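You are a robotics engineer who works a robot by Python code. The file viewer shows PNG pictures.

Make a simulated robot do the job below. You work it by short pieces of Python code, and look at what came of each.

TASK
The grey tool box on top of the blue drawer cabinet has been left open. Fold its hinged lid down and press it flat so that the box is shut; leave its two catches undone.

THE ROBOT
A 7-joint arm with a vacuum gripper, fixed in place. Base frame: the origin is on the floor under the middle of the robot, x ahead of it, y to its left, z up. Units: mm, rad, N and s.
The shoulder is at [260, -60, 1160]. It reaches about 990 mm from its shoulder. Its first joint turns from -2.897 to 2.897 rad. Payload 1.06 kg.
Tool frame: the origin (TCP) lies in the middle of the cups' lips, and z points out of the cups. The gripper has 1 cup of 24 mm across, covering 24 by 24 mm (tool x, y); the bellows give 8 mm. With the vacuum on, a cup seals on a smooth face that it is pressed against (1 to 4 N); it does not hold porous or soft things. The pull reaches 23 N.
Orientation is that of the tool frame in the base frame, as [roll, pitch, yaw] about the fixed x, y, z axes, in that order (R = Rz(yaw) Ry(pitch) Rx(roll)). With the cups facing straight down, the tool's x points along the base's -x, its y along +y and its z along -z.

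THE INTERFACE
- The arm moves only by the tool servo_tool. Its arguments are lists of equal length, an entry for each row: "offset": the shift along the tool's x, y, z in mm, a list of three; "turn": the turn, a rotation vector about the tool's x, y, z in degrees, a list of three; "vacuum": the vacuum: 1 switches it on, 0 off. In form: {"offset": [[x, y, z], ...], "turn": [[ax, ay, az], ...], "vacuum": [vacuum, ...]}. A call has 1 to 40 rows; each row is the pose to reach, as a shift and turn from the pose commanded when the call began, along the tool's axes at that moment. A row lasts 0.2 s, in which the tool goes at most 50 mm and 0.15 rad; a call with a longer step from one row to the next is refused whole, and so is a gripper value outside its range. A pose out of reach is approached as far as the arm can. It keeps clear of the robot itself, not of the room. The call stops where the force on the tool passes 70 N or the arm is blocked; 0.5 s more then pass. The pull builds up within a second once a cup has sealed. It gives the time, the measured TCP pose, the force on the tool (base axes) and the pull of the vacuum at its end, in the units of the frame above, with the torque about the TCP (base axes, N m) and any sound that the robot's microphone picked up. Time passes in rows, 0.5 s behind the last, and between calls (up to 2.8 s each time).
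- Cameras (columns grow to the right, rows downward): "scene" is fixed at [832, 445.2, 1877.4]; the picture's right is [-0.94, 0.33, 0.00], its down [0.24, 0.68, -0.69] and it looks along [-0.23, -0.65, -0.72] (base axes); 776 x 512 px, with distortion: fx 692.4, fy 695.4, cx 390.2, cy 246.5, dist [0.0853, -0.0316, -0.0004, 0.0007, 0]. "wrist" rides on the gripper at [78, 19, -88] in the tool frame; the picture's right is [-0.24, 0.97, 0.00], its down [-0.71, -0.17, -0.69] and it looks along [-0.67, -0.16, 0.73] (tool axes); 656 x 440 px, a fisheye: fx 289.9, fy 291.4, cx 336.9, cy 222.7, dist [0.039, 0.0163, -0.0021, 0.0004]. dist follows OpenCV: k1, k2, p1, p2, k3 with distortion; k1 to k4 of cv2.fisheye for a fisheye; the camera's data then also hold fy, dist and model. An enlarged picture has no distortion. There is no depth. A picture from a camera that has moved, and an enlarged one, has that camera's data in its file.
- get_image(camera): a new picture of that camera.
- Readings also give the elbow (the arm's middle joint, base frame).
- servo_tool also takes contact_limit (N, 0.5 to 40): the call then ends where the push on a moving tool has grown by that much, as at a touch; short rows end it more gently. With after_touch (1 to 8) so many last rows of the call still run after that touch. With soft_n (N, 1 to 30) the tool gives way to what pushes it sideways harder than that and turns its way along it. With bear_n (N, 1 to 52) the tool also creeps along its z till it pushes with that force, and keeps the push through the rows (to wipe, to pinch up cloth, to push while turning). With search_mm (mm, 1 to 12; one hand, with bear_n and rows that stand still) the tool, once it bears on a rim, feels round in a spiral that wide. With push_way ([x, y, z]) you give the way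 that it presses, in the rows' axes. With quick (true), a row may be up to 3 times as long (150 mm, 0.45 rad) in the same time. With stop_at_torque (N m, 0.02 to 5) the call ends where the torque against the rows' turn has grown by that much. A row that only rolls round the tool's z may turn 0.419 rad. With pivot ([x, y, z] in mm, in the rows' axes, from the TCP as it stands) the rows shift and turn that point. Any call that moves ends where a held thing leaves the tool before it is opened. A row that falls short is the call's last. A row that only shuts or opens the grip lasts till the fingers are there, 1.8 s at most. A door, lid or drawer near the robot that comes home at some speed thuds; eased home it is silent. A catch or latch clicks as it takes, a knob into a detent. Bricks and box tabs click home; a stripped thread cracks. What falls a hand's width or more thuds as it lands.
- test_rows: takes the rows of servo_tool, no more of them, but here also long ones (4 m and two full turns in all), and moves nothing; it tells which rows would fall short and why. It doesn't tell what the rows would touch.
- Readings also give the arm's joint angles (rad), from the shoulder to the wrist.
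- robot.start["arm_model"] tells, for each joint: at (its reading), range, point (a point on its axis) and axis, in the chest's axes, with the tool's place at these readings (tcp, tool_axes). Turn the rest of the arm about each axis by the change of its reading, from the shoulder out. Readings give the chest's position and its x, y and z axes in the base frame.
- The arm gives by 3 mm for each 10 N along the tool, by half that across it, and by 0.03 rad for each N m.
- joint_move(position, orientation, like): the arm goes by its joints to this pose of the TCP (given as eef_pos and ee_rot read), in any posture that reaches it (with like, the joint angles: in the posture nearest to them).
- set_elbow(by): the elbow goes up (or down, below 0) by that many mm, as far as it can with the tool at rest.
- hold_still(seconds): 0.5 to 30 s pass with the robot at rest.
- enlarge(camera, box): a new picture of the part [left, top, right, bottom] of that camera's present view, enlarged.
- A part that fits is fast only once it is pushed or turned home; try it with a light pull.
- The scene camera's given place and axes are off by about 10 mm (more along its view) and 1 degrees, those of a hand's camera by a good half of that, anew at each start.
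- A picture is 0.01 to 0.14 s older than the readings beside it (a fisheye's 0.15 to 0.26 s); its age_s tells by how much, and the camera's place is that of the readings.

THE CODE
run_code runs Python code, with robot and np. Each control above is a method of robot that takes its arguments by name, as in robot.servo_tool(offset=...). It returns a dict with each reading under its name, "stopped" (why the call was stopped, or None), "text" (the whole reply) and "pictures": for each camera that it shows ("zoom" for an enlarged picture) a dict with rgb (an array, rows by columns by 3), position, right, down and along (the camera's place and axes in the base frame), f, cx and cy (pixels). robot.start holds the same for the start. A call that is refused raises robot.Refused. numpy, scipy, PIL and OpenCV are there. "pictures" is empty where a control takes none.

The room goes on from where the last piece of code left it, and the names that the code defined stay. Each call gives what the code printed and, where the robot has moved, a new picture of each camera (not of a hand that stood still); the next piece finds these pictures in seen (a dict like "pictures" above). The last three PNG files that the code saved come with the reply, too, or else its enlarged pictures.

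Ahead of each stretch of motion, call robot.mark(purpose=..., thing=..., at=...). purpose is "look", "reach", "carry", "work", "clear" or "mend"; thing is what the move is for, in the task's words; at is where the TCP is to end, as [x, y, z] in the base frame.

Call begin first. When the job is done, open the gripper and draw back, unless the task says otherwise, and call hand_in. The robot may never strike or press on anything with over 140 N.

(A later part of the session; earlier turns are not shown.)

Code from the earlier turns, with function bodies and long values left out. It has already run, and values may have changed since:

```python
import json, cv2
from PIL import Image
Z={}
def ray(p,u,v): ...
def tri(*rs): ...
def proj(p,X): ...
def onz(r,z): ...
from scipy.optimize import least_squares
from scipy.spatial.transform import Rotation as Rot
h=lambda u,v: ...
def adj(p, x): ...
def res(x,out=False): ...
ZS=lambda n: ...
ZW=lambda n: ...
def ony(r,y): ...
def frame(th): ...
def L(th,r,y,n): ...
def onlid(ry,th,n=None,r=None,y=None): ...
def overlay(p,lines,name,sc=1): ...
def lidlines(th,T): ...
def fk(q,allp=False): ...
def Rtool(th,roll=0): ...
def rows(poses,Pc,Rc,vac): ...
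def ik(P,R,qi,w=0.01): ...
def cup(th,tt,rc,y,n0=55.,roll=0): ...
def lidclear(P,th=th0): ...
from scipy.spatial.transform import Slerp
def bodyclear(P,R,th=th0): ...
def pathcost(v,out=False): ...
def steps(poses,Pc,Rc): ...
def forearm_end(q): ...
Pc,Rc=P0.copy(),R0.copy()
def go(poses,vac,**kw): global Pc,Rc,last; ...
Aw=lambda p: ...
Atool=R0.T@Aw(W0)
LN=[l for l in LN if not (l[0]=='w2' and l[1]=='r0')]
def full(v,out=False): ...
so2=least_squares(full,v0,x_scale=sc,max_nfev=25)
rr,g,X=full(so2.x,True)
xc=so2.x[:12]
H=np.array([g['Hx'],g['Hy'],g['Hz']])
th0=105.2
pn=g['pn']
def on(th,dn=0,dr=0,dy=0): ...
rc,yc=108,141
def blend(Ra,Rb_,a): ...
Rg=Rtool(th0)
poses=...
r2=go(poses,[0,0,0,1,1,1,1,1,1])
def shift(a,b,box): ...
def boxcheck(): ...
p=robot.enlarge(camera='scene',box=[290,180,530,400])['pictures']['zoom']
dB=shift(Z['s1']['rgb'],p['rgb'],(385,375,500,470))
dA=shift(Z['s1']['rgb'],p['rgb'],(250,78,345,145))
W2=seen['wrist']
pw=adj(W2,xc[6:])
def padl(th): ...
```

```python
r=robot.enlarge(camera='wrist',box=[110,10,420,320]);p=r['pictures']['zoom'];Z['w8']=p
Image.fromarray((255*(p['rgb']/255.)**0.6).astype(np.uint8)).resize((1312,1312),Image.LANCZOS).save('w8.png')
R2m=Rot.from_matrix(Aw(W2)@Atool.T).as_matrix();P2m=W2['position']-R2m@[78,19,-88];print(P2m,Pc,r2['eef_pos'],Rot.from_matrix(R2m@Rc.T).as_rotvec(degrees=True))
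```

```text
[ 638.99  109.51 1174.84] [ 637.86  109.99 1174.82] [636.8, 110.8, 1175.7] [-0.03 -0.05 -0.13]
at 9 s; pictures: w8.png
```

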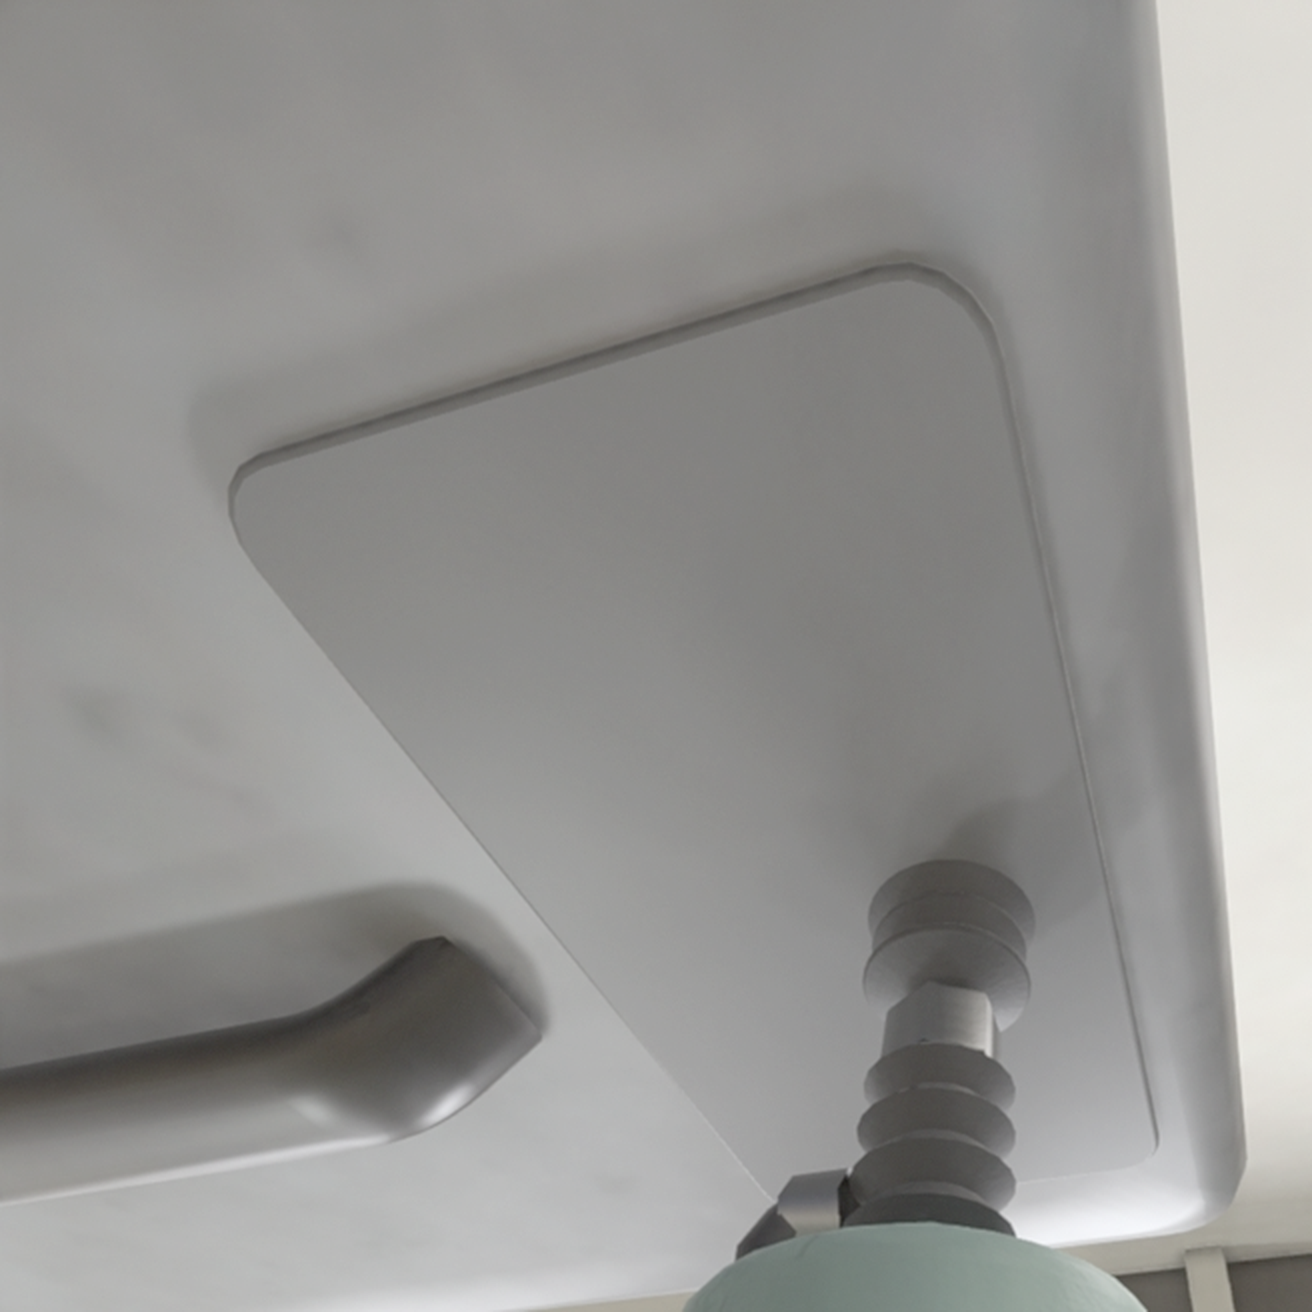

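```python
def padfit(p,LNs,H0,th_):
    cam=adj(p,xc[6:])
    def f(v):
        Rl=Rot.from_euler('z',v[3],degrees=True).as_matrix()@Rot.from_euler('x',v[5],degrees=True).as_matrix()@Rot.from_euler('y',-v[4],degrees=True).as_matrix();o=[]
        for k,pts in LNs:
            AB=[(g[k],90,pn),(g[k],160,pn)] if k[0]=='r' else [(50,g[k],pn),(170,g[k],pn)]
            a,b=proj(cam,[v[:3]+Rl@np.array(q) for q in AB]);d=(b-a)/np.linalg.norm(b-a)
            o+=[(d[0]*(q[1]-a[1])-d[1]*(q[0]-a[0])) for q in pts]
        return np.r_[o,v[3]/.3,v[5]/.3,(v[4]-th_)/.5]
    so=least_squares(f,np.r_[H0,0,th_,0]);return so.x,so.fun
print(padfit(Z['w8'],[('r0',[h(300,455),h(840,289)]),('y1',[h(1008,420),h(1150,1110)]),('y0',[h(290,609),h(740,1162)]),('r1',[h(1030,1180),h(1110,1168)])],H,104.1))
print(padfit(Z['w5'],[(k,pts) for n,k,sg,pts in LN if n=='w5'],H,105.3))
```

```text
(array([ 720.56,  -31.42, 1081.25,   -0.15,  103.94,   -0.05]), array([ 0.59, -0.45, -0.32,  0.25,  0.06,  0.39,  0.15, -0.55, -0.49, -0.16, -0.31]))
(array([ 715.42,  -31.22, 1082.72,   -0.05,  105.15,   -0.06]), array([ 0.59, -0.59, -1.33,  1.93,  0.44, -0.93,  0.2 , -0.03, -0.17, -0.19, -0.3 ]))
at 9 s; pictures: none, as the robot has not moved
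```

```python
H=np.array([719.2,-31.2,1082.0]);Rb=Rot.from_euler('z',-0.001).as_matrix()
print(frame(104).T@(Pc-H))
rc,yc,nc=109.2,141.2,56.2
def arc(th,dn=0,dr=0): return L(th,rc+dr,yc,nc+dn),Rtool(th)
print(robot.test_rows(**rows([arc(t) for t in np.linspace(103,0,36)],Pc,Rc,1))['text'])
ths=[103,101,98,94,90,86,82,78,74,70,66,63,61,60]
poses=[arc(t) for t in ths]
robot.mark(purpose='work',thing='lid of the grey tool box',at=arc(0)[0].tolist())
r3=go(poses,1)
boxcheck();
```

```text
[109.77 141.1   56.61]
every row is in reach
clock: 11.6
eef_pos: [725.3, 110.0, 1206.2]
ee_rot: [-3.135, 1.054, 3.141]
contact_force: [-0.5, -0.9, -8.9]
ft_torque: [0.05, -0.02, 0.01]
pull: 23.1
joint angles: [-1.309, 0.147, -0.784, 2.192, 1.339, -0.412, -0.942]
elbow: [310.1, 18.3, 1563.9]
joints allow a turn about the tool's z of: [3.84, -2.793]
chest position: [260.0, 0.1, 1159.3]
chest axes: [[1.0, 0.0, -0.0005], [0.0, 1.0, -0.0001], [0.0005, 0.0001, 1.0]]
err [0.03 0.01 1.53] [-0.19 -0.39 -0.3 ]
catch tip [-3.86 -2.7   0.98] catch base [-3.9  -2.05  0.98] cabinet [-0.  0.  1.] (px, ~1.6 px/mm)
at 12 s; pictures: scene, wrist, 051_zoom.png
```

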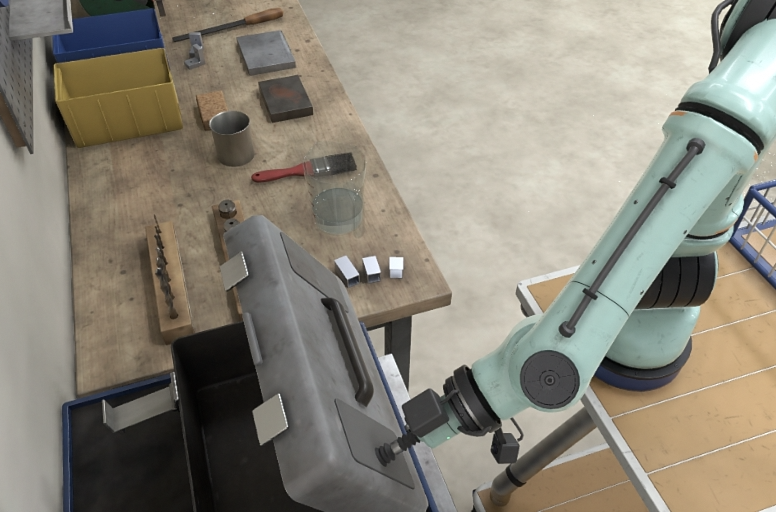

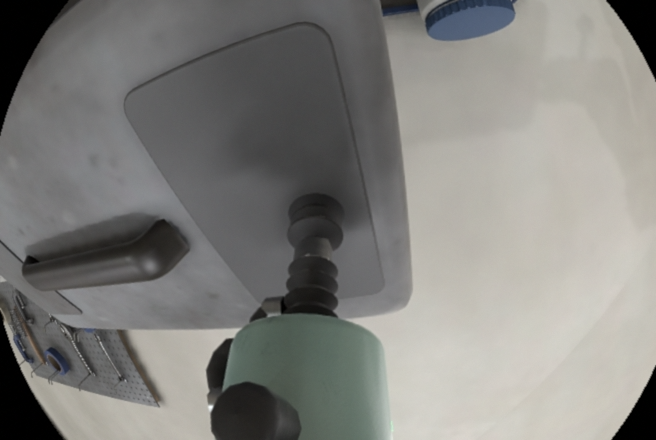

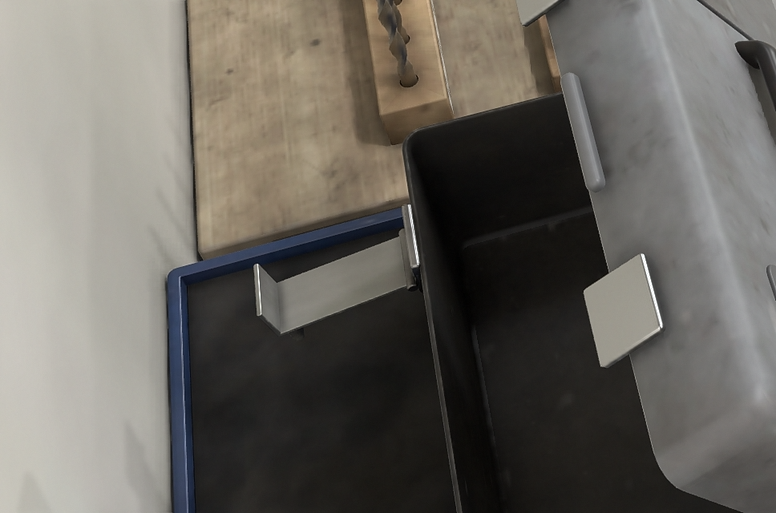

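```python
H=H+[0,0,-1.8]
ths=[59,57,54.5,52,49.5,47,44.5,42,39.5,37,34.5,32,29,26,23,20,17,14,11.5,9.5,8,7]
poses=[arc(t) for t in ths];poses[0]=(poses[0][0]+[0,0,.9],poses[0][1])
print(robot.test_rows(**rows(poses+[arc(0),arc(0,-15)],Pc,Rc,1))['text'])
r4=go(poses,1)
boxcheck();
```

```text
every row is in reach
clock: 16.4
eef_pos: [820.6, 110.6, 1152.5]
ee_rot: [3.138, 0.123, 3.141]
contact_force: [-1.4, -0.8, -6.2]
ft_torque: [-0.03, -0.05, -0.06]
pull: 22.8
joint angles: [0.138, 0.553, 0.475, 1.58, 2.806, -0.962, -2.702]
elbow: [507.0, -75.0, 1494.4]
joints allow a turn about the tool's z of: [5.76, -0.698]
chest position: [260.9, 0.1, 1159.8]
chest axes: [[1.0, 0.0, -0.0009], [0.0, 1.0, 0.0002], [0.0009, -0.0002, 1.0]]
err [-0.28  0.7   3.21] [ 0.2  -0.05  0.05]
catch tip [-5.35 -3.15  0.96] catch base [-31.92 -66.8    0.58] cabinet [0. 0. 1.] (px, ~1.6 px/mm)
at 16 s; pictures: scene, wrist, 055_zoom.png
```

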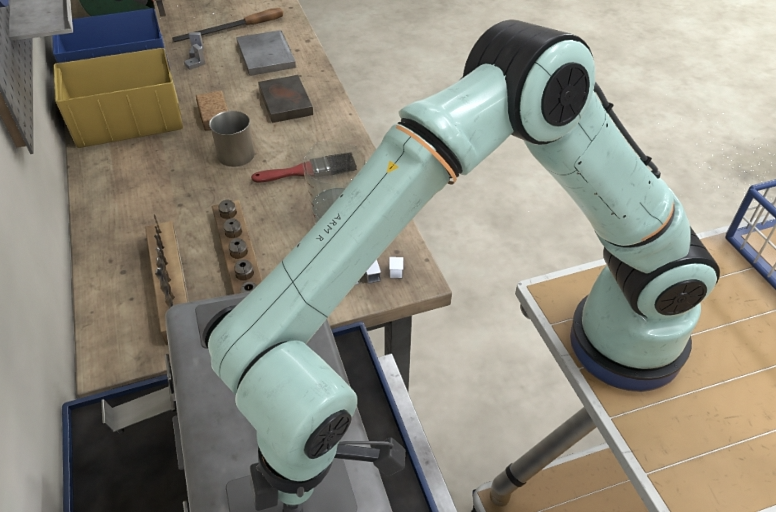

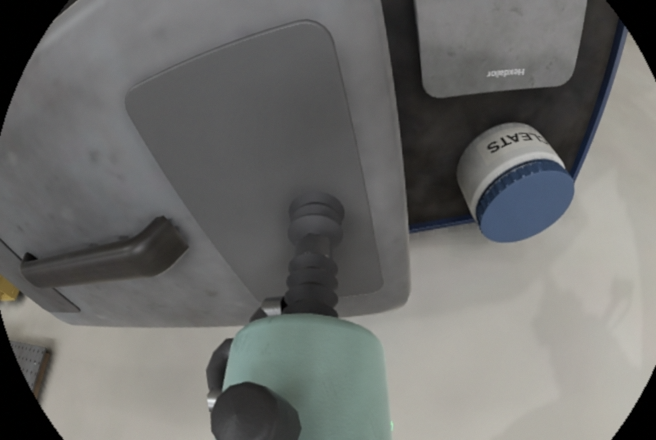

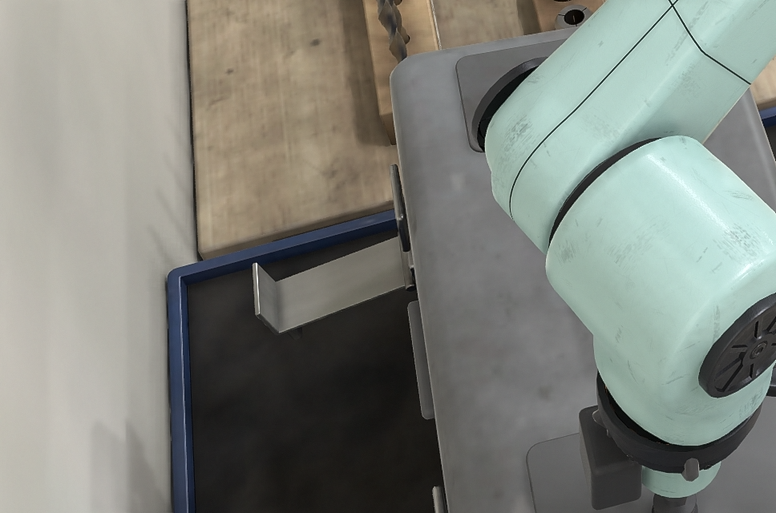

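```python
poses=[arc(t) for t in [6,4.7,3.4,2.2,1.2,0.5,0]]+[arc(0,-d) for d in np.arange(1,15,1.)]
robot.mark(purpose='work',thing='lid of the grey tool box',at=arc(0)[0].tolist())
r5=go(poses,1,contact_limit=26)
print(r5['stopped'])
p=robot.enlarge(camera='scene',box=[90,290,290,512])['pictures']['zoom'];Z['c1']=p
```

```text
clock: 21.3
eef_pos: [830.1, 109.4, 1136.5]
ee_rot: [3.139, 0.006, 3.141]
contact_force: [0.5, -0.3, -5.5]
ft_torque: [-0.02, -0.14, -0.04]
pull: 23.4
joint angles: [0.344, 0.805, 0.909, 1.426, 2.489, -1.22, -2.505]
elbow: [567.8, -133.6, 1430.1]
joints allow a turn about the tool's z of: [5.76, -0.698]
chest position: [261.0, -0.0, 1159.7]
chest axes: [[1.0, 0.0, -0.001], [0.0, 1.0, 0.0003], [0.001, -0.0003, 1.0]]
heard: click
stopped in row 21: the force on the tool changed by as much as was asked; the commanded pose now lies on the row's line, as far along as the tool got
err [ 1.56 -0.49 14.1 ] [ 0.15 -0.34  0.02]
stopped in row 21: the force on the tool changed by as much as was asked; the commanded pose now lies on the row's line, as far along as the tool got
at 21 s; pictures: scene, wrist, 058_zoom.png
```

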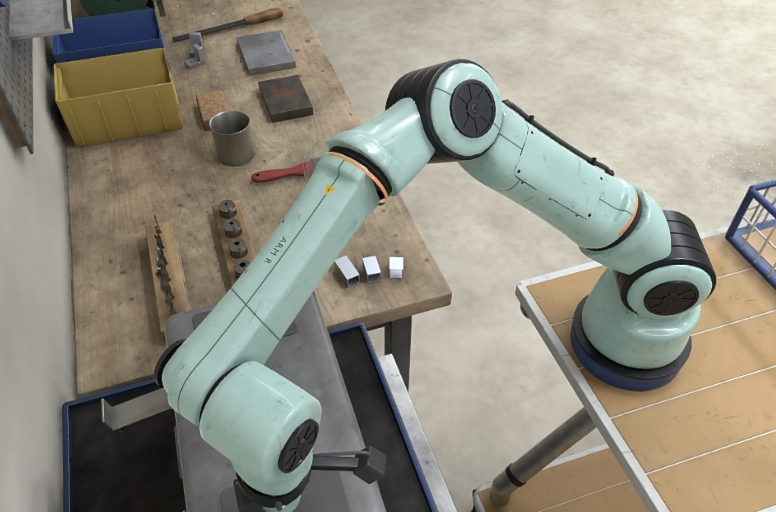

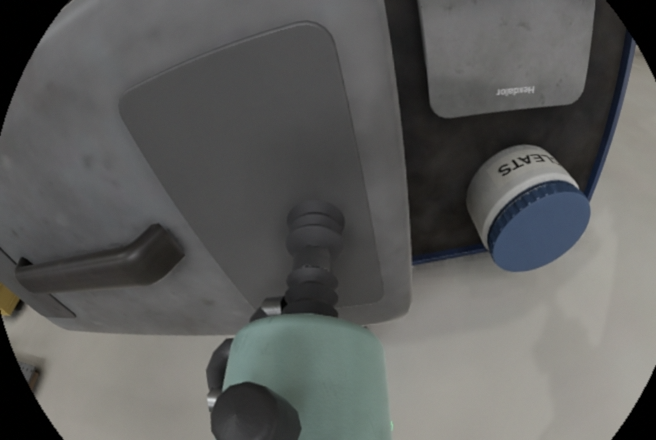

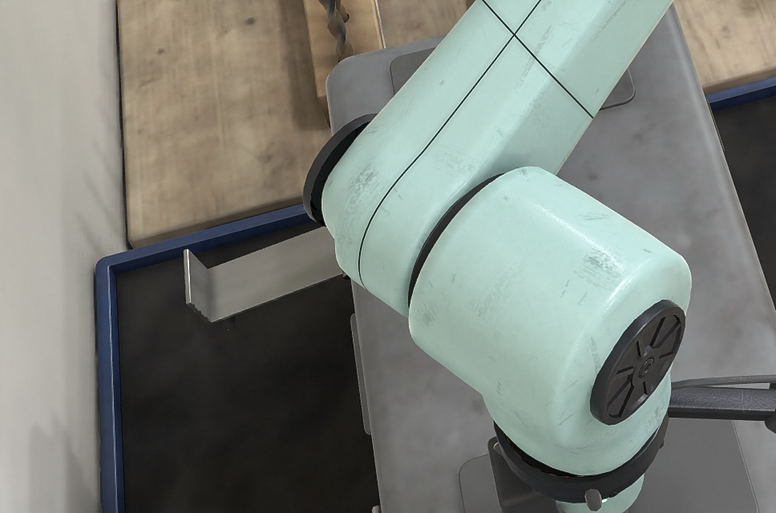

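```python
r=robot.enlarge(camera='wrist',box=[110,10,420,320]);p=r['pictures']['zoom'];Z['w9']=p
Image.fromarray(np.clip((p['rgb'].astype(float)-50)*2,0,255).astype(np.uint8)).resize((1312,1312),Image.LANCZOS).save('w9.png')
p=boxcheck();Z['c2']=p
Hs=H.copy();H=np.array([g['Hx']+3,g['Hy']-1.5,g['Hz']])
def lid2(th,col): 
    return [([L(th,r,sg*y,pn) for r,y in [(45.9,90),(172.8,90),(172.8,160.6),(45.9,160.6),(45.9,90)]],col) for sg in (1,-1)]+[([L(th,215.7,sg*y,n) for y,n in [(81.4,-10),(81.4,22.2),(119.7,22.2),(119.7,-10),(81.4,-10)]],col) for sg in (1,-1)]
overlay(ZS('c1'),lid2(0,(0,255,255))+lid2(2,(255,0,0)),'o2.png',2)
H=Hs
```

```text
catch tip [-6.66 -5.73  0.95] catch base [-284.15  152.35    0.55] cabinet [-0.01  0.02  1.  ] (px, ~1.6 px/mm)
at 21 s; pictures: w9.png, o2.png
```

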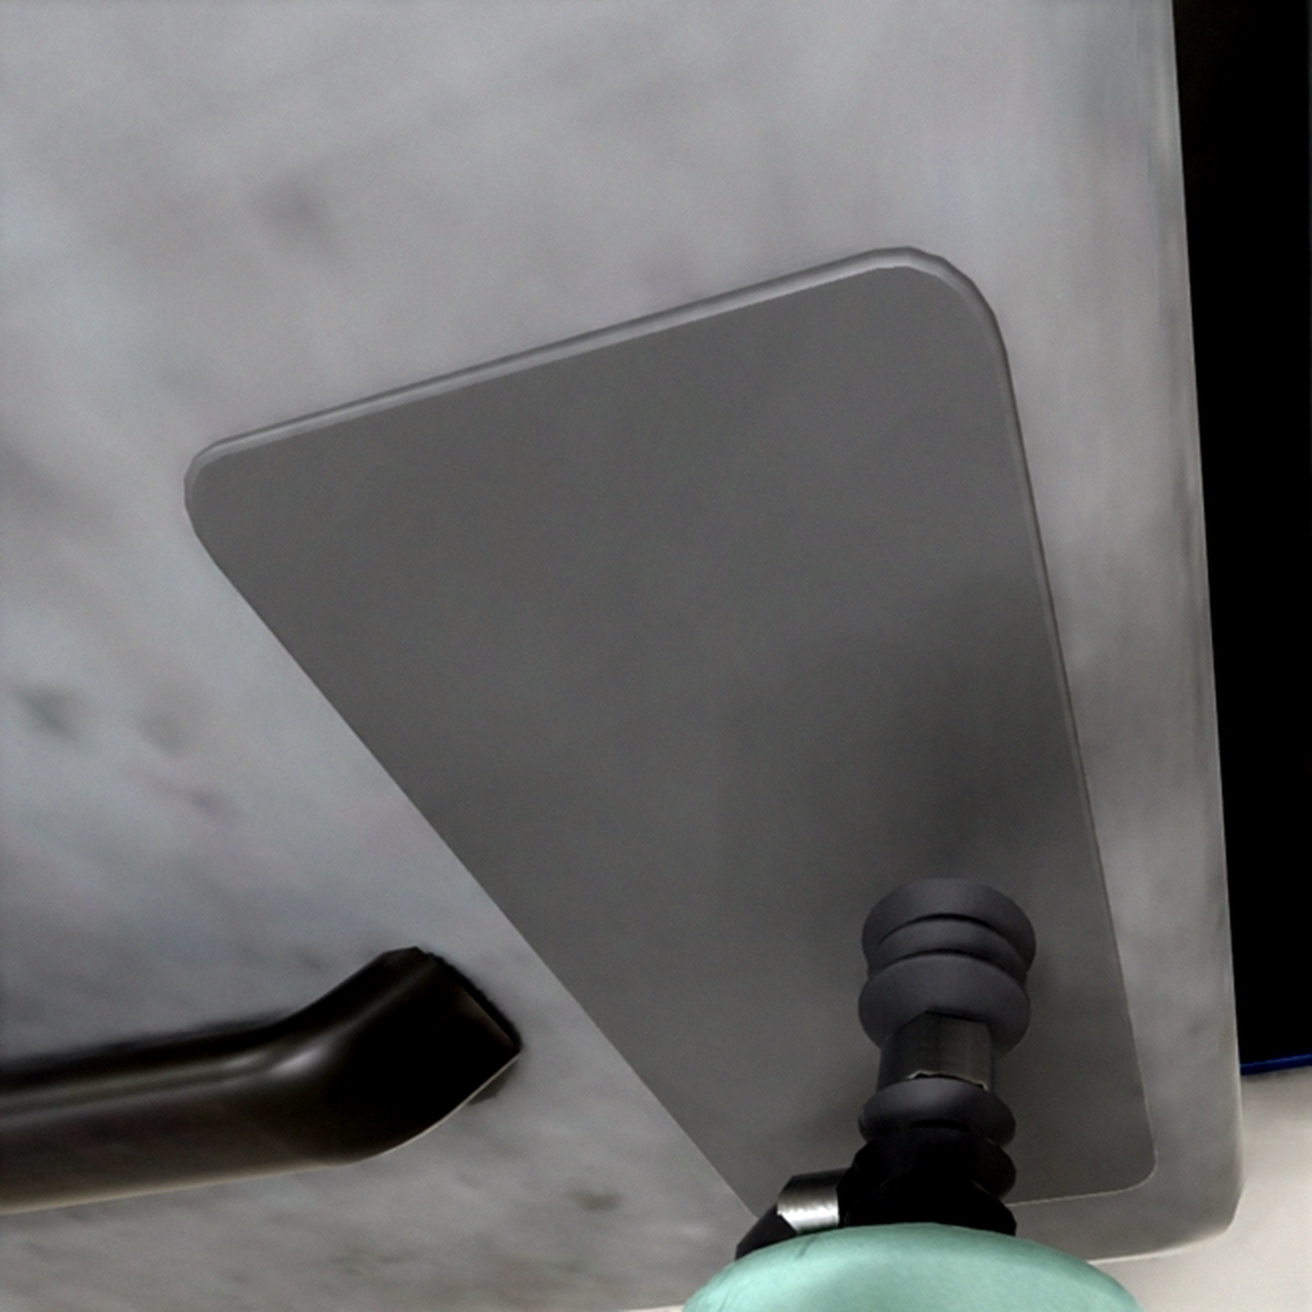

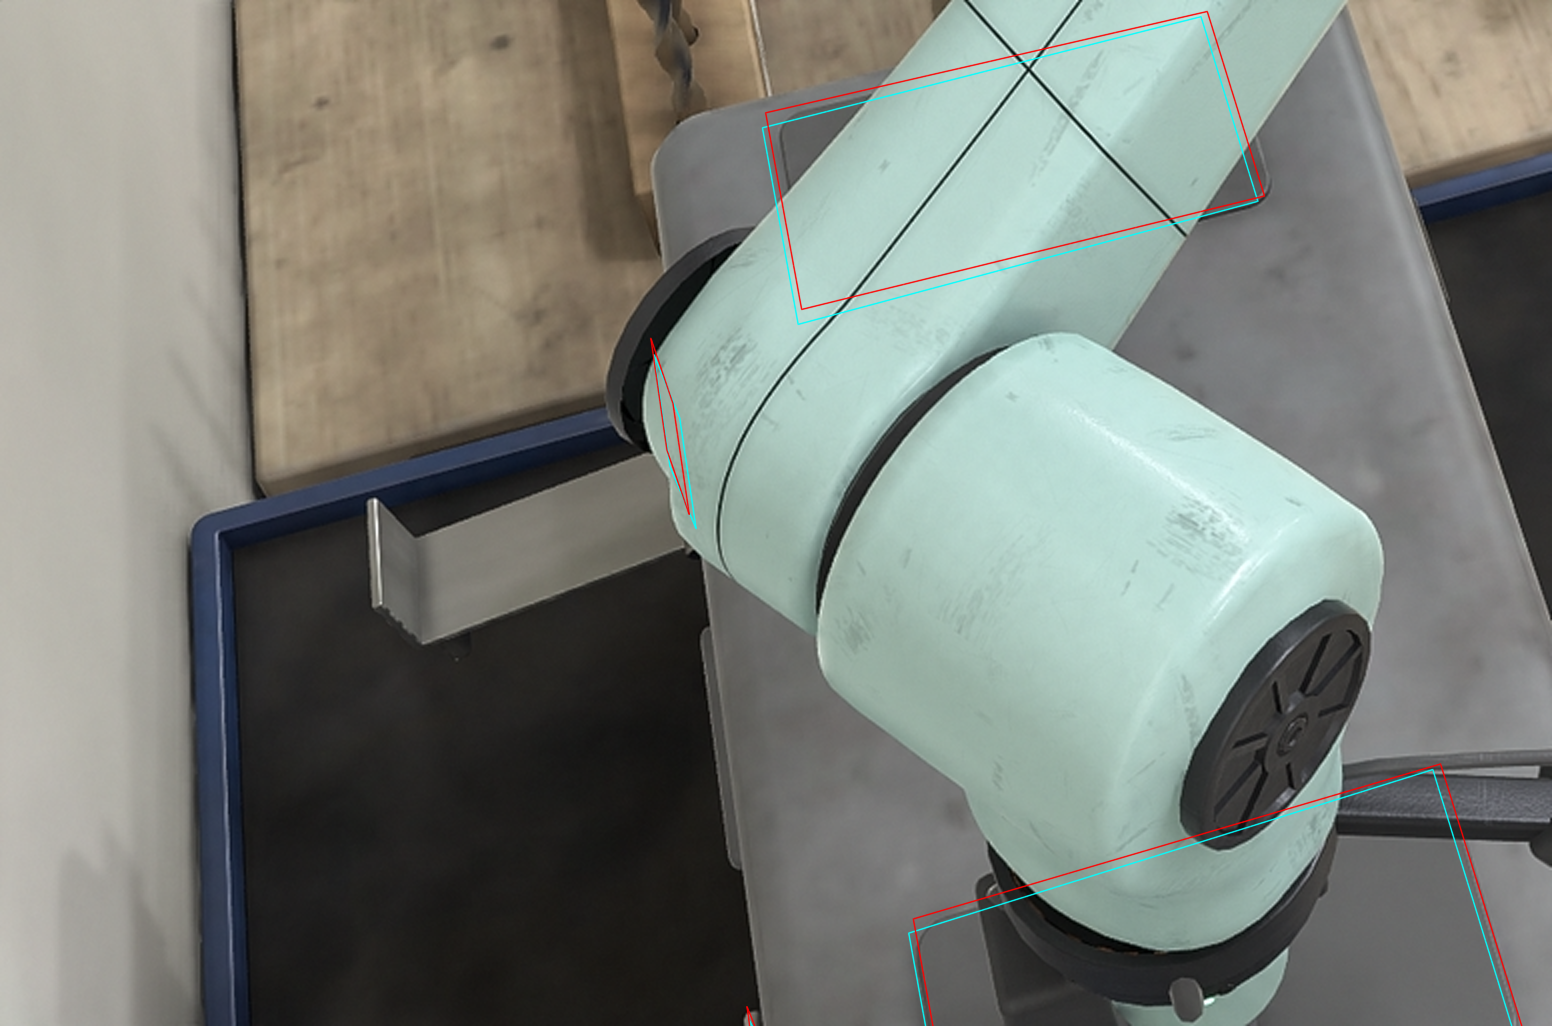

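```python
LN9=[('r0',[h(260,443),h(840,276)]),('y1',[h(1010,420),h(1150,1130)]),('y0',[h(250,597),h(720,1171)]),('r1',[h(1030,1202),h(1110,1191)])]
for t in [0,1,2]: print(padfit(Z['w9'],LN9,H,t))
W5=seen['wrist'];R5m=Rot.from_matrix(Aw(W5)@Atool.T).as_matrix();print(W5['position']-R5m@[78,19,-88],Rot.from_matrix(R5m@Rtool(0).T).as_rotvec(degrees=True))
Pc=(np.array(r5['eef_pos'])+W5['position']-R5m@[78,19,-88])/2;Rc=Rtool(0)
ret=[(Pc+np.array(d,float),Rc) for d in [(0,0,0),(0,0,0),(0,0,0),(0,0,2),(0,0,7),(0,0,16),(-3,0,32),(-10,0,54),(-24,0,79),(-45,0,103),(-72,0,124),(-100,0,140),(-125,0,151),(-142,0,157),(-150,0,160)]]
print(robot.test_rows(**rows(ret,Pc,Rc,0))['text'])
```

```text
(array([ 719.01,  -31.43, 1079.94,   -0.68,    0.78,    0.14]), array([-0.95,  0.76,  0.16,  0.14, -0.38,  0.1 ,  0.57, -0.06, -2.25,  0.46,  1.56]))
(array([ 719.25,  -31.6 , 1079.78,   -0.65,    0.94,    0.04]), array([-1.04,  0.92, -0.05,  0.16,  0.05, -0.16,  0.32, -0.25, -2.16,  0.13, -0.11]))
(array([ 719.49,  -31.78, 1079.62,   -0.62,    1.11,   -0.06]), array([-1.13,  1.08, -0.26,  0.17,  0.48, -0.43,  0.06, -0.43, -2.07, -0.2 , -1.78]))
[ 831.77  107.83 1134.48] [ 0.02 -0.29 -0.16]
every row is in reach
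at 21 s; pictures: scene, wrist
```

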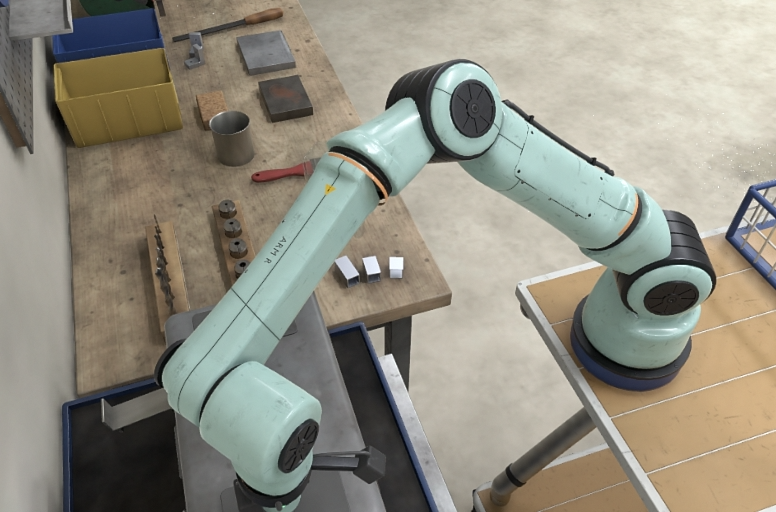

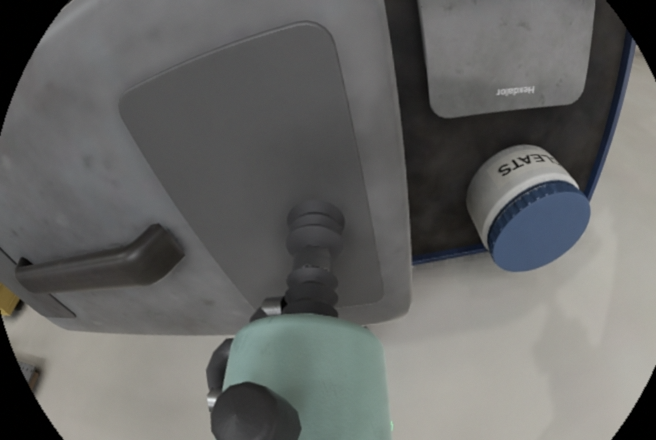

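```python
robot.mark(purpose='clear',thing='lid of the grey tool box',at=ret[-1][0].tolist())
r6=go([(Pc,Rc)],0)
p=robot.enlarge(camera='scene',box=[90,290,290,512])['pictures']['zoom'];Z['c3']=p
print('lid corner',shift(Z['c1']['rgb'],p['rgb'],(378,45,410,75)),'lip',shift(Z['c1']['rgb'],p['rgb'],(352,400,380,445)),'rear pad corner',shift(Z['c1']['rgb'],p['rgb'],(620,88,650,115)),'catch',shift(Z['c1']['rgb'],p['rgb'],(178,275,225,328)))
r=robot.enlarge(camera='wrist',box=[110,10,420,320]);p=r['pictures']['zoom'];Z['w10']=p
Image.fromarray(np.clip((p['rgb'].astype(float)-50)*2,0,255).astype(np.uint8)).resize((1312,1312),Image.LANCZOS).save('w10.png')
```

```text
clock: 22.1
eef_pos: [830.3, 109.4, 1136.2]
ee_rot: [3.139, 0.006, 3.141]
contact_force: [-0.3, -1.1, 2.2]
mean force: [-1.17, -1.24, 1.03]
ft_torque: [0.03, -0.01, -0.03]
pull: 0.1
joint angles: [0.344, 0.805, 0.909, 1.424, 2.491, -1.22, -2.505]
elbow: [565.9, -136.0, 1428.1]
joints allow a turn about the tool's z of: [5.76, -0.698]
chest position: [261.2, -0.1, 1159.7]
chest axes: [[1.0, 0.0, -0.0012], [0.0, 1.0, 0.0003], [0.0012, -0.0003, 1.0]]
err [-0.63  0.79  0.71] [ 0.15 -0.34  0.02]
lid corner [0.02 0.11 0.99] lip [-0.01  0.67  0.99] rear pad corner [0.21 0.22 0.98] catch [-0.03  0.06  1.  ]
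at 22 s; pictures: scene, wrist, w10.png
```

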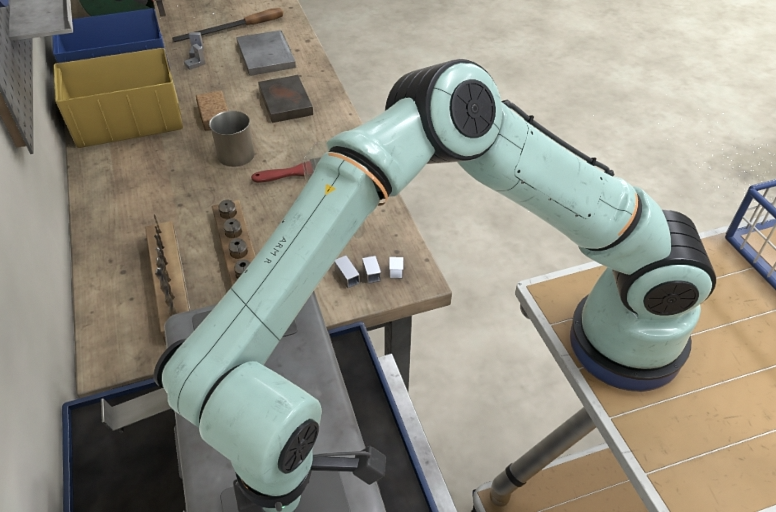

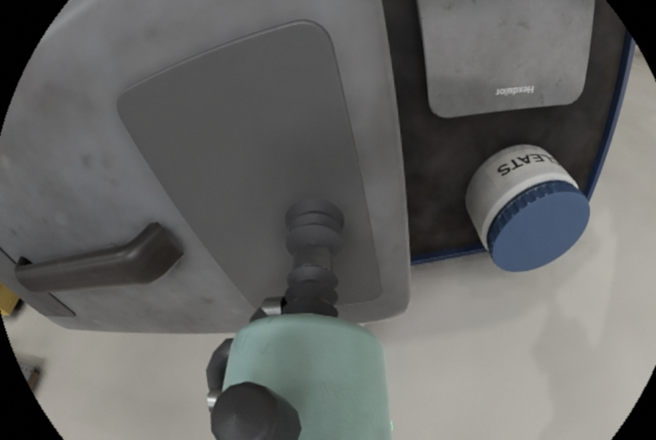

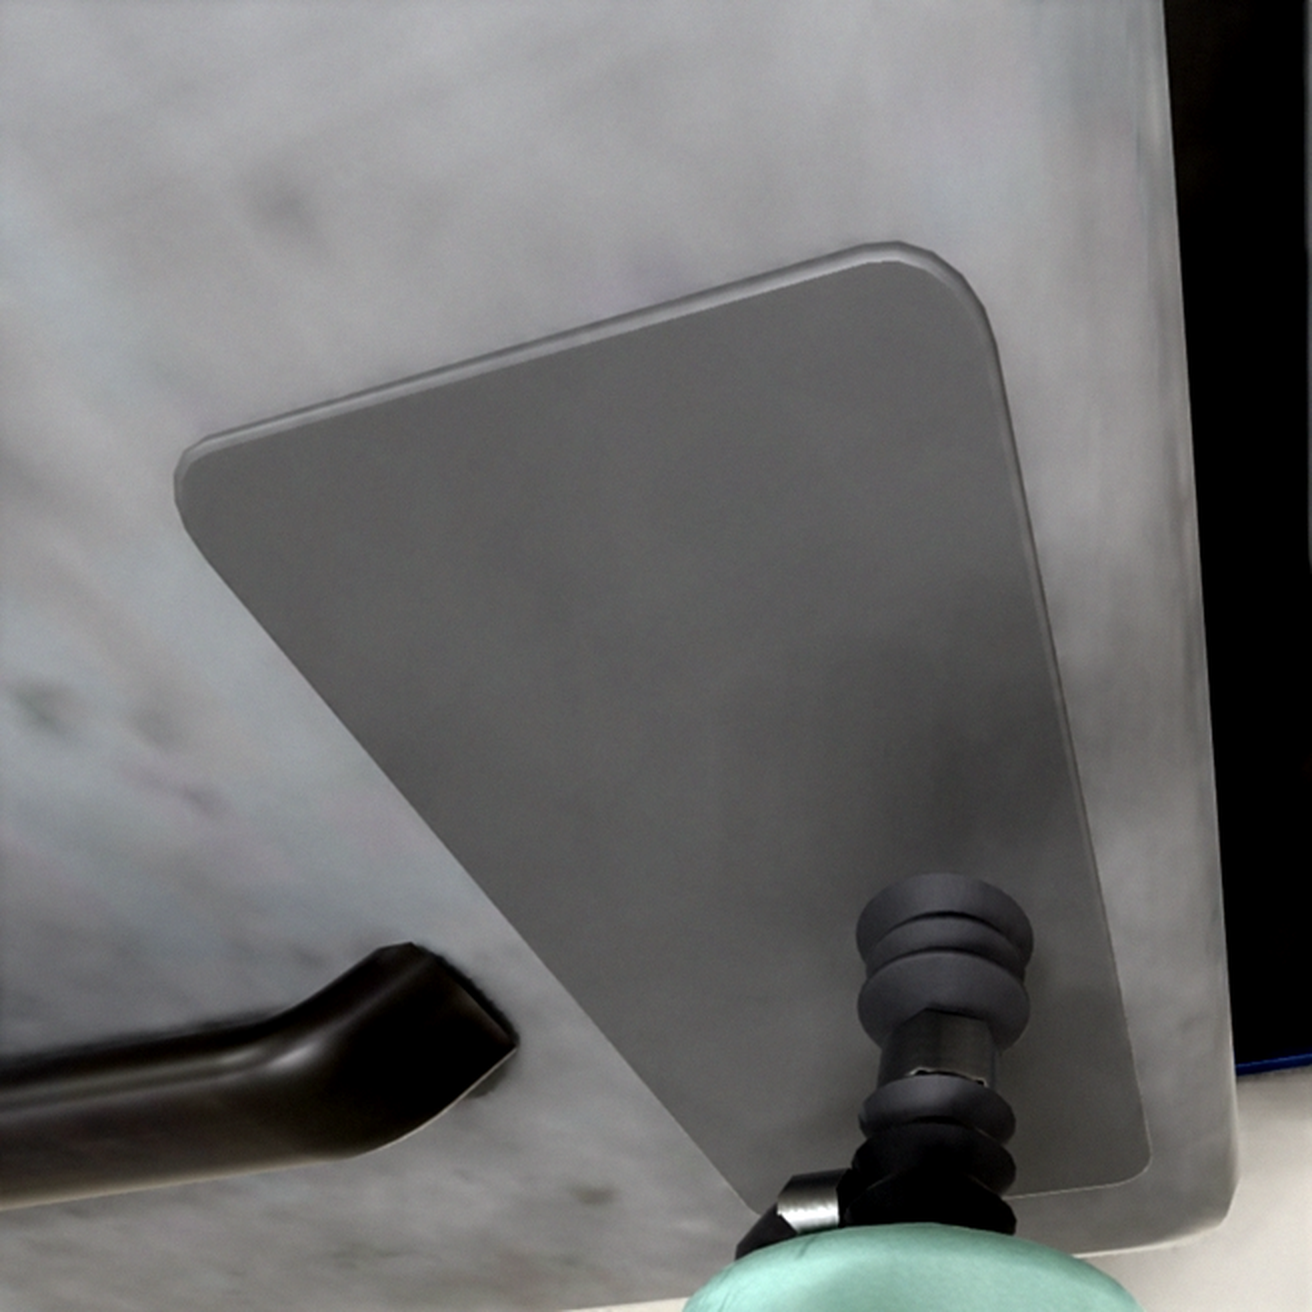

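```python
robot.mark(purpose='clear',thing='lid of the grey tool box',at=ret[-1][0].tolist())
r7=go(ret[3:],0)
p=robot.enlarge(camera='scene',box=[90,290,290,512])['pictures']['zoom'];Z['c4']=p
print('lid corner',shift(Z['c3']['rgb'],p['rgb'],(378,45,410,75)),'lip',shift(Z['c3']['rgb'],p['rgb'],(352,400,380,445)),'catch',shift(Z['c3']['rgb'],p['rgb'],(178,275,225,328)))
Image.fromarray(p['rgb']).save('c4.png')
p=robot.enlarge(camera='scene',box=[150,330,230,420])['pictures']['zoom'];Z['c5']=p
Image.fromarray((255*(p['rgb']/255.)**0.6).astype(np.uint8)).save('c5.png')
```

```text
clock: 25.5
eef_pos: [678.3, 111.6, 1296.7]
ee_rot: [3.139, 0.003, 3.141]
contact_force: [-0.3, 0.3, 0.0]
ft_torque: [0.0, 0.0, 0.0]
pull: 0.0
joint angles: [0.742, 0.593, 1.504, 1.655, 2.545, -1.461, -2.32]
elbow: [456.3, -189.0, 1501.9]
joints allow a turn about the tool's z of: [5.585, -1.047]
chest position: [261.1, -0.0, 1159.7]
chest axes: [[1.0, 0.0, -0.0011], [0.0, 1.0, 0.0003], [0.0011, -0.0003, 1.0]]
err [-2.63  2.99  1.21] [ 0.15 -0.17  0.02]
lid corner [0.   0.01 0.99] lip [-0.01  0.03  1.  ] catch [0. 0. 1.]
at 26 s; pictures: scene, wrist, c4.png, c5.png
```

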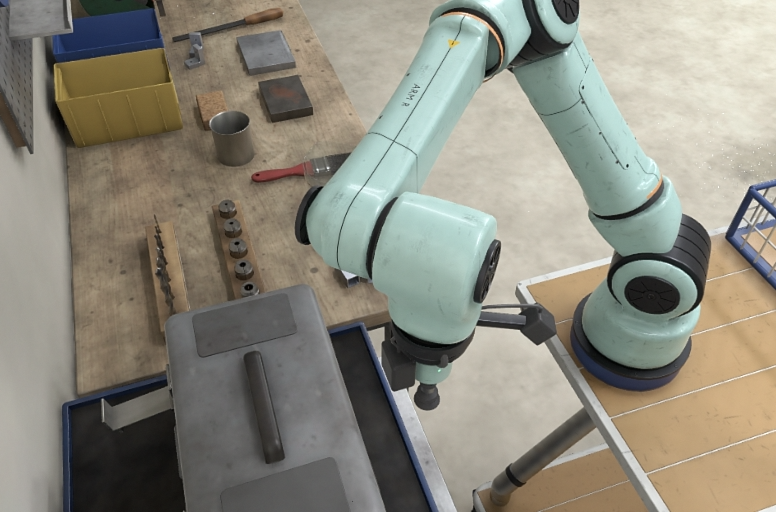

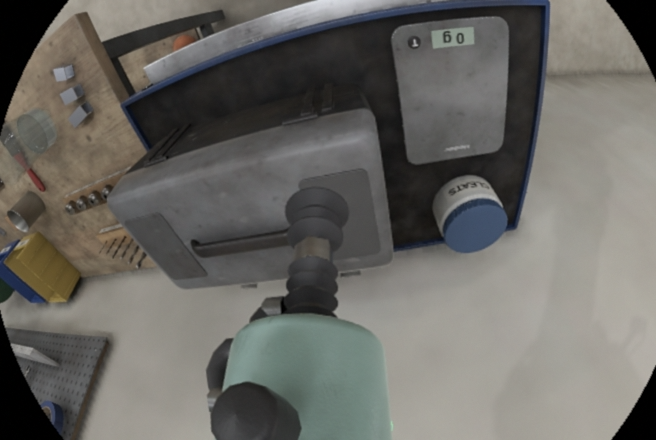

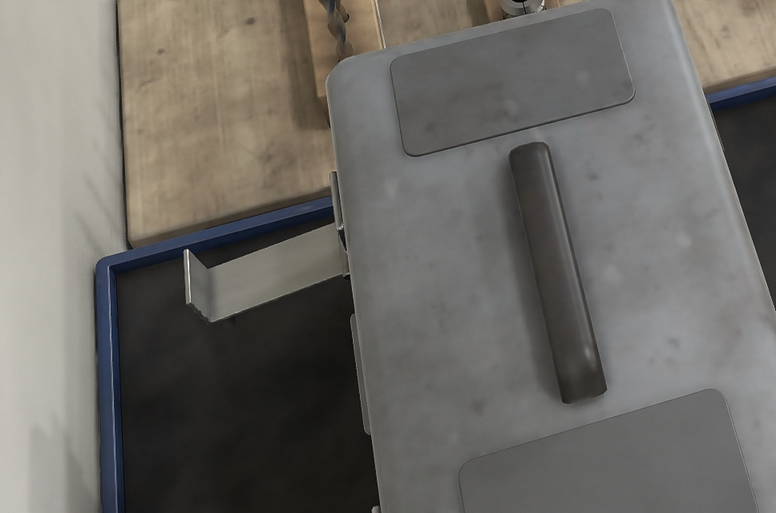

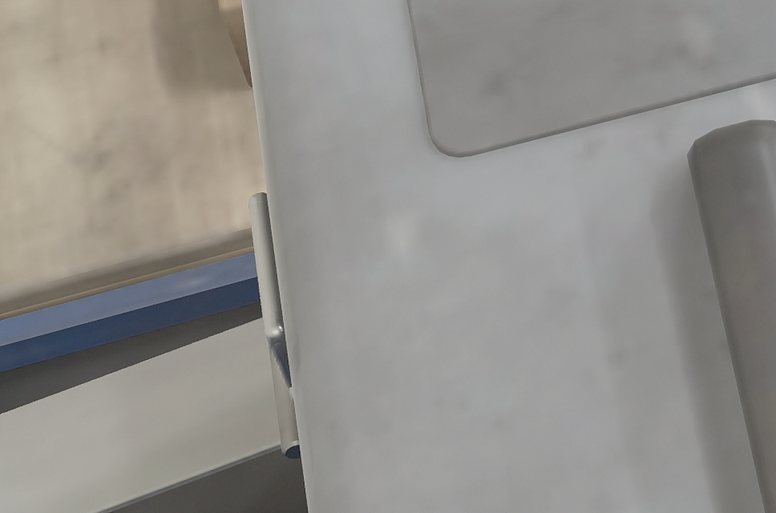

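```python
pin0=onz(ray(ZS('s7'),315,459),1060);pin1=onz(ray(ZS('c5'),292,451),1060);print('box shift at catch',pin1-pin0)
k=ony(ray(ZS('c5'),273,333),g['Hy']-g['ky0']+(pin1-pin0)[1]);print('keeper top',k,'expected z when flat',g['Hz']+g['kc']+g['kn'],'angle',np.degrees((k[2]-(g['Hz']+g['kc']+g['kn']))/215))
p=robot.enlarge(camera='wrist',box=[90,70,420,310])['pictures']['zoom']
Image.fromarray((255*(p['rgb']/255.)**0.65).astype(np.uint8)).resize((1100,1100),Image.LANCZOS).save('f1.png')
```

```text
box shift at catch [ 4.74 -3.83  0.  ]
keeper top [ 932.47 -116.21 1104.74] expected z when flat 1105.3539756758455 angle -0.16359215722240109
at 26 s; pictures: f1.png
```

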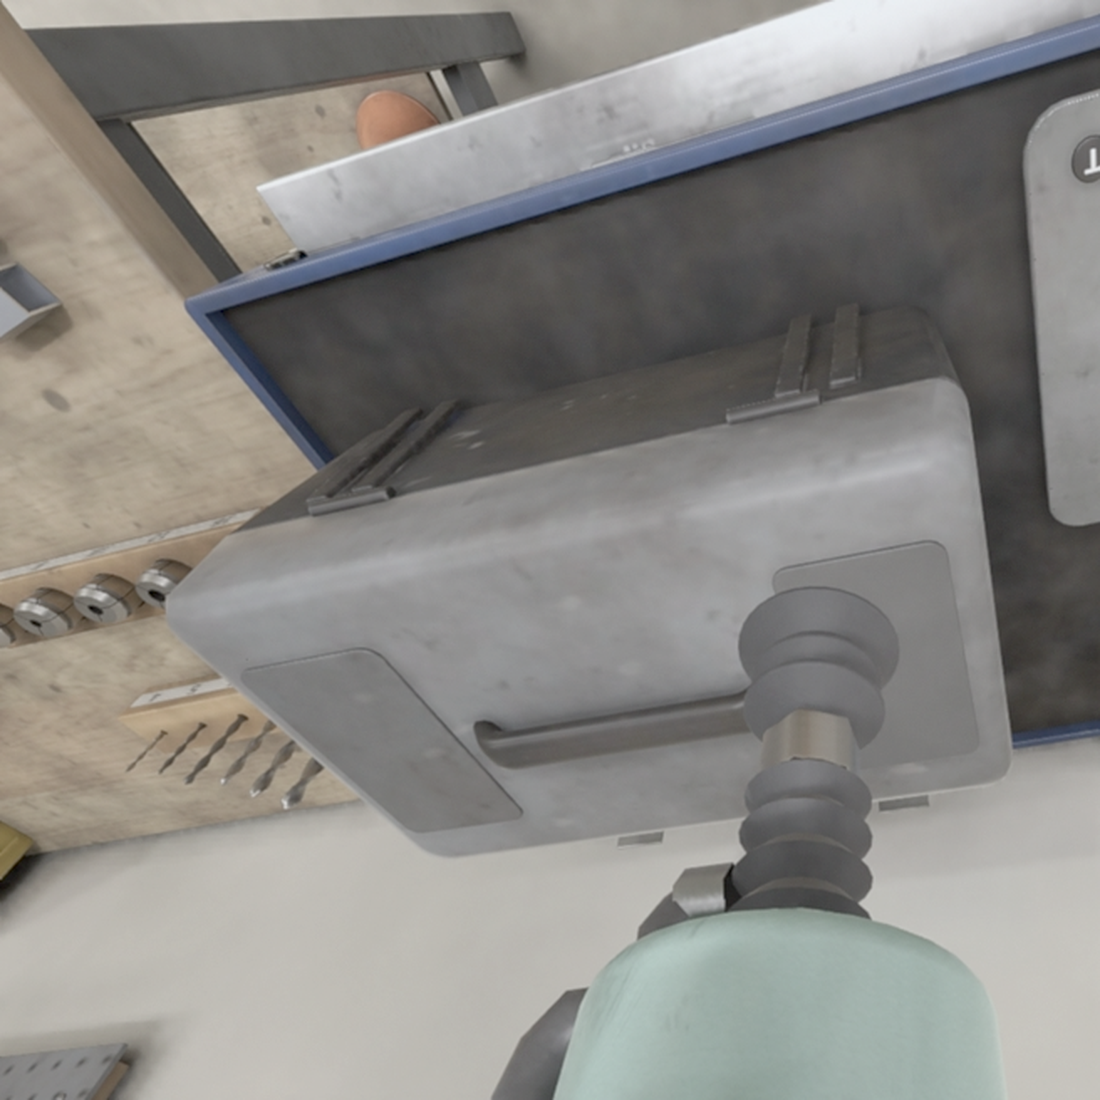

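Request:
hand_in()

```text
Handed in.
```

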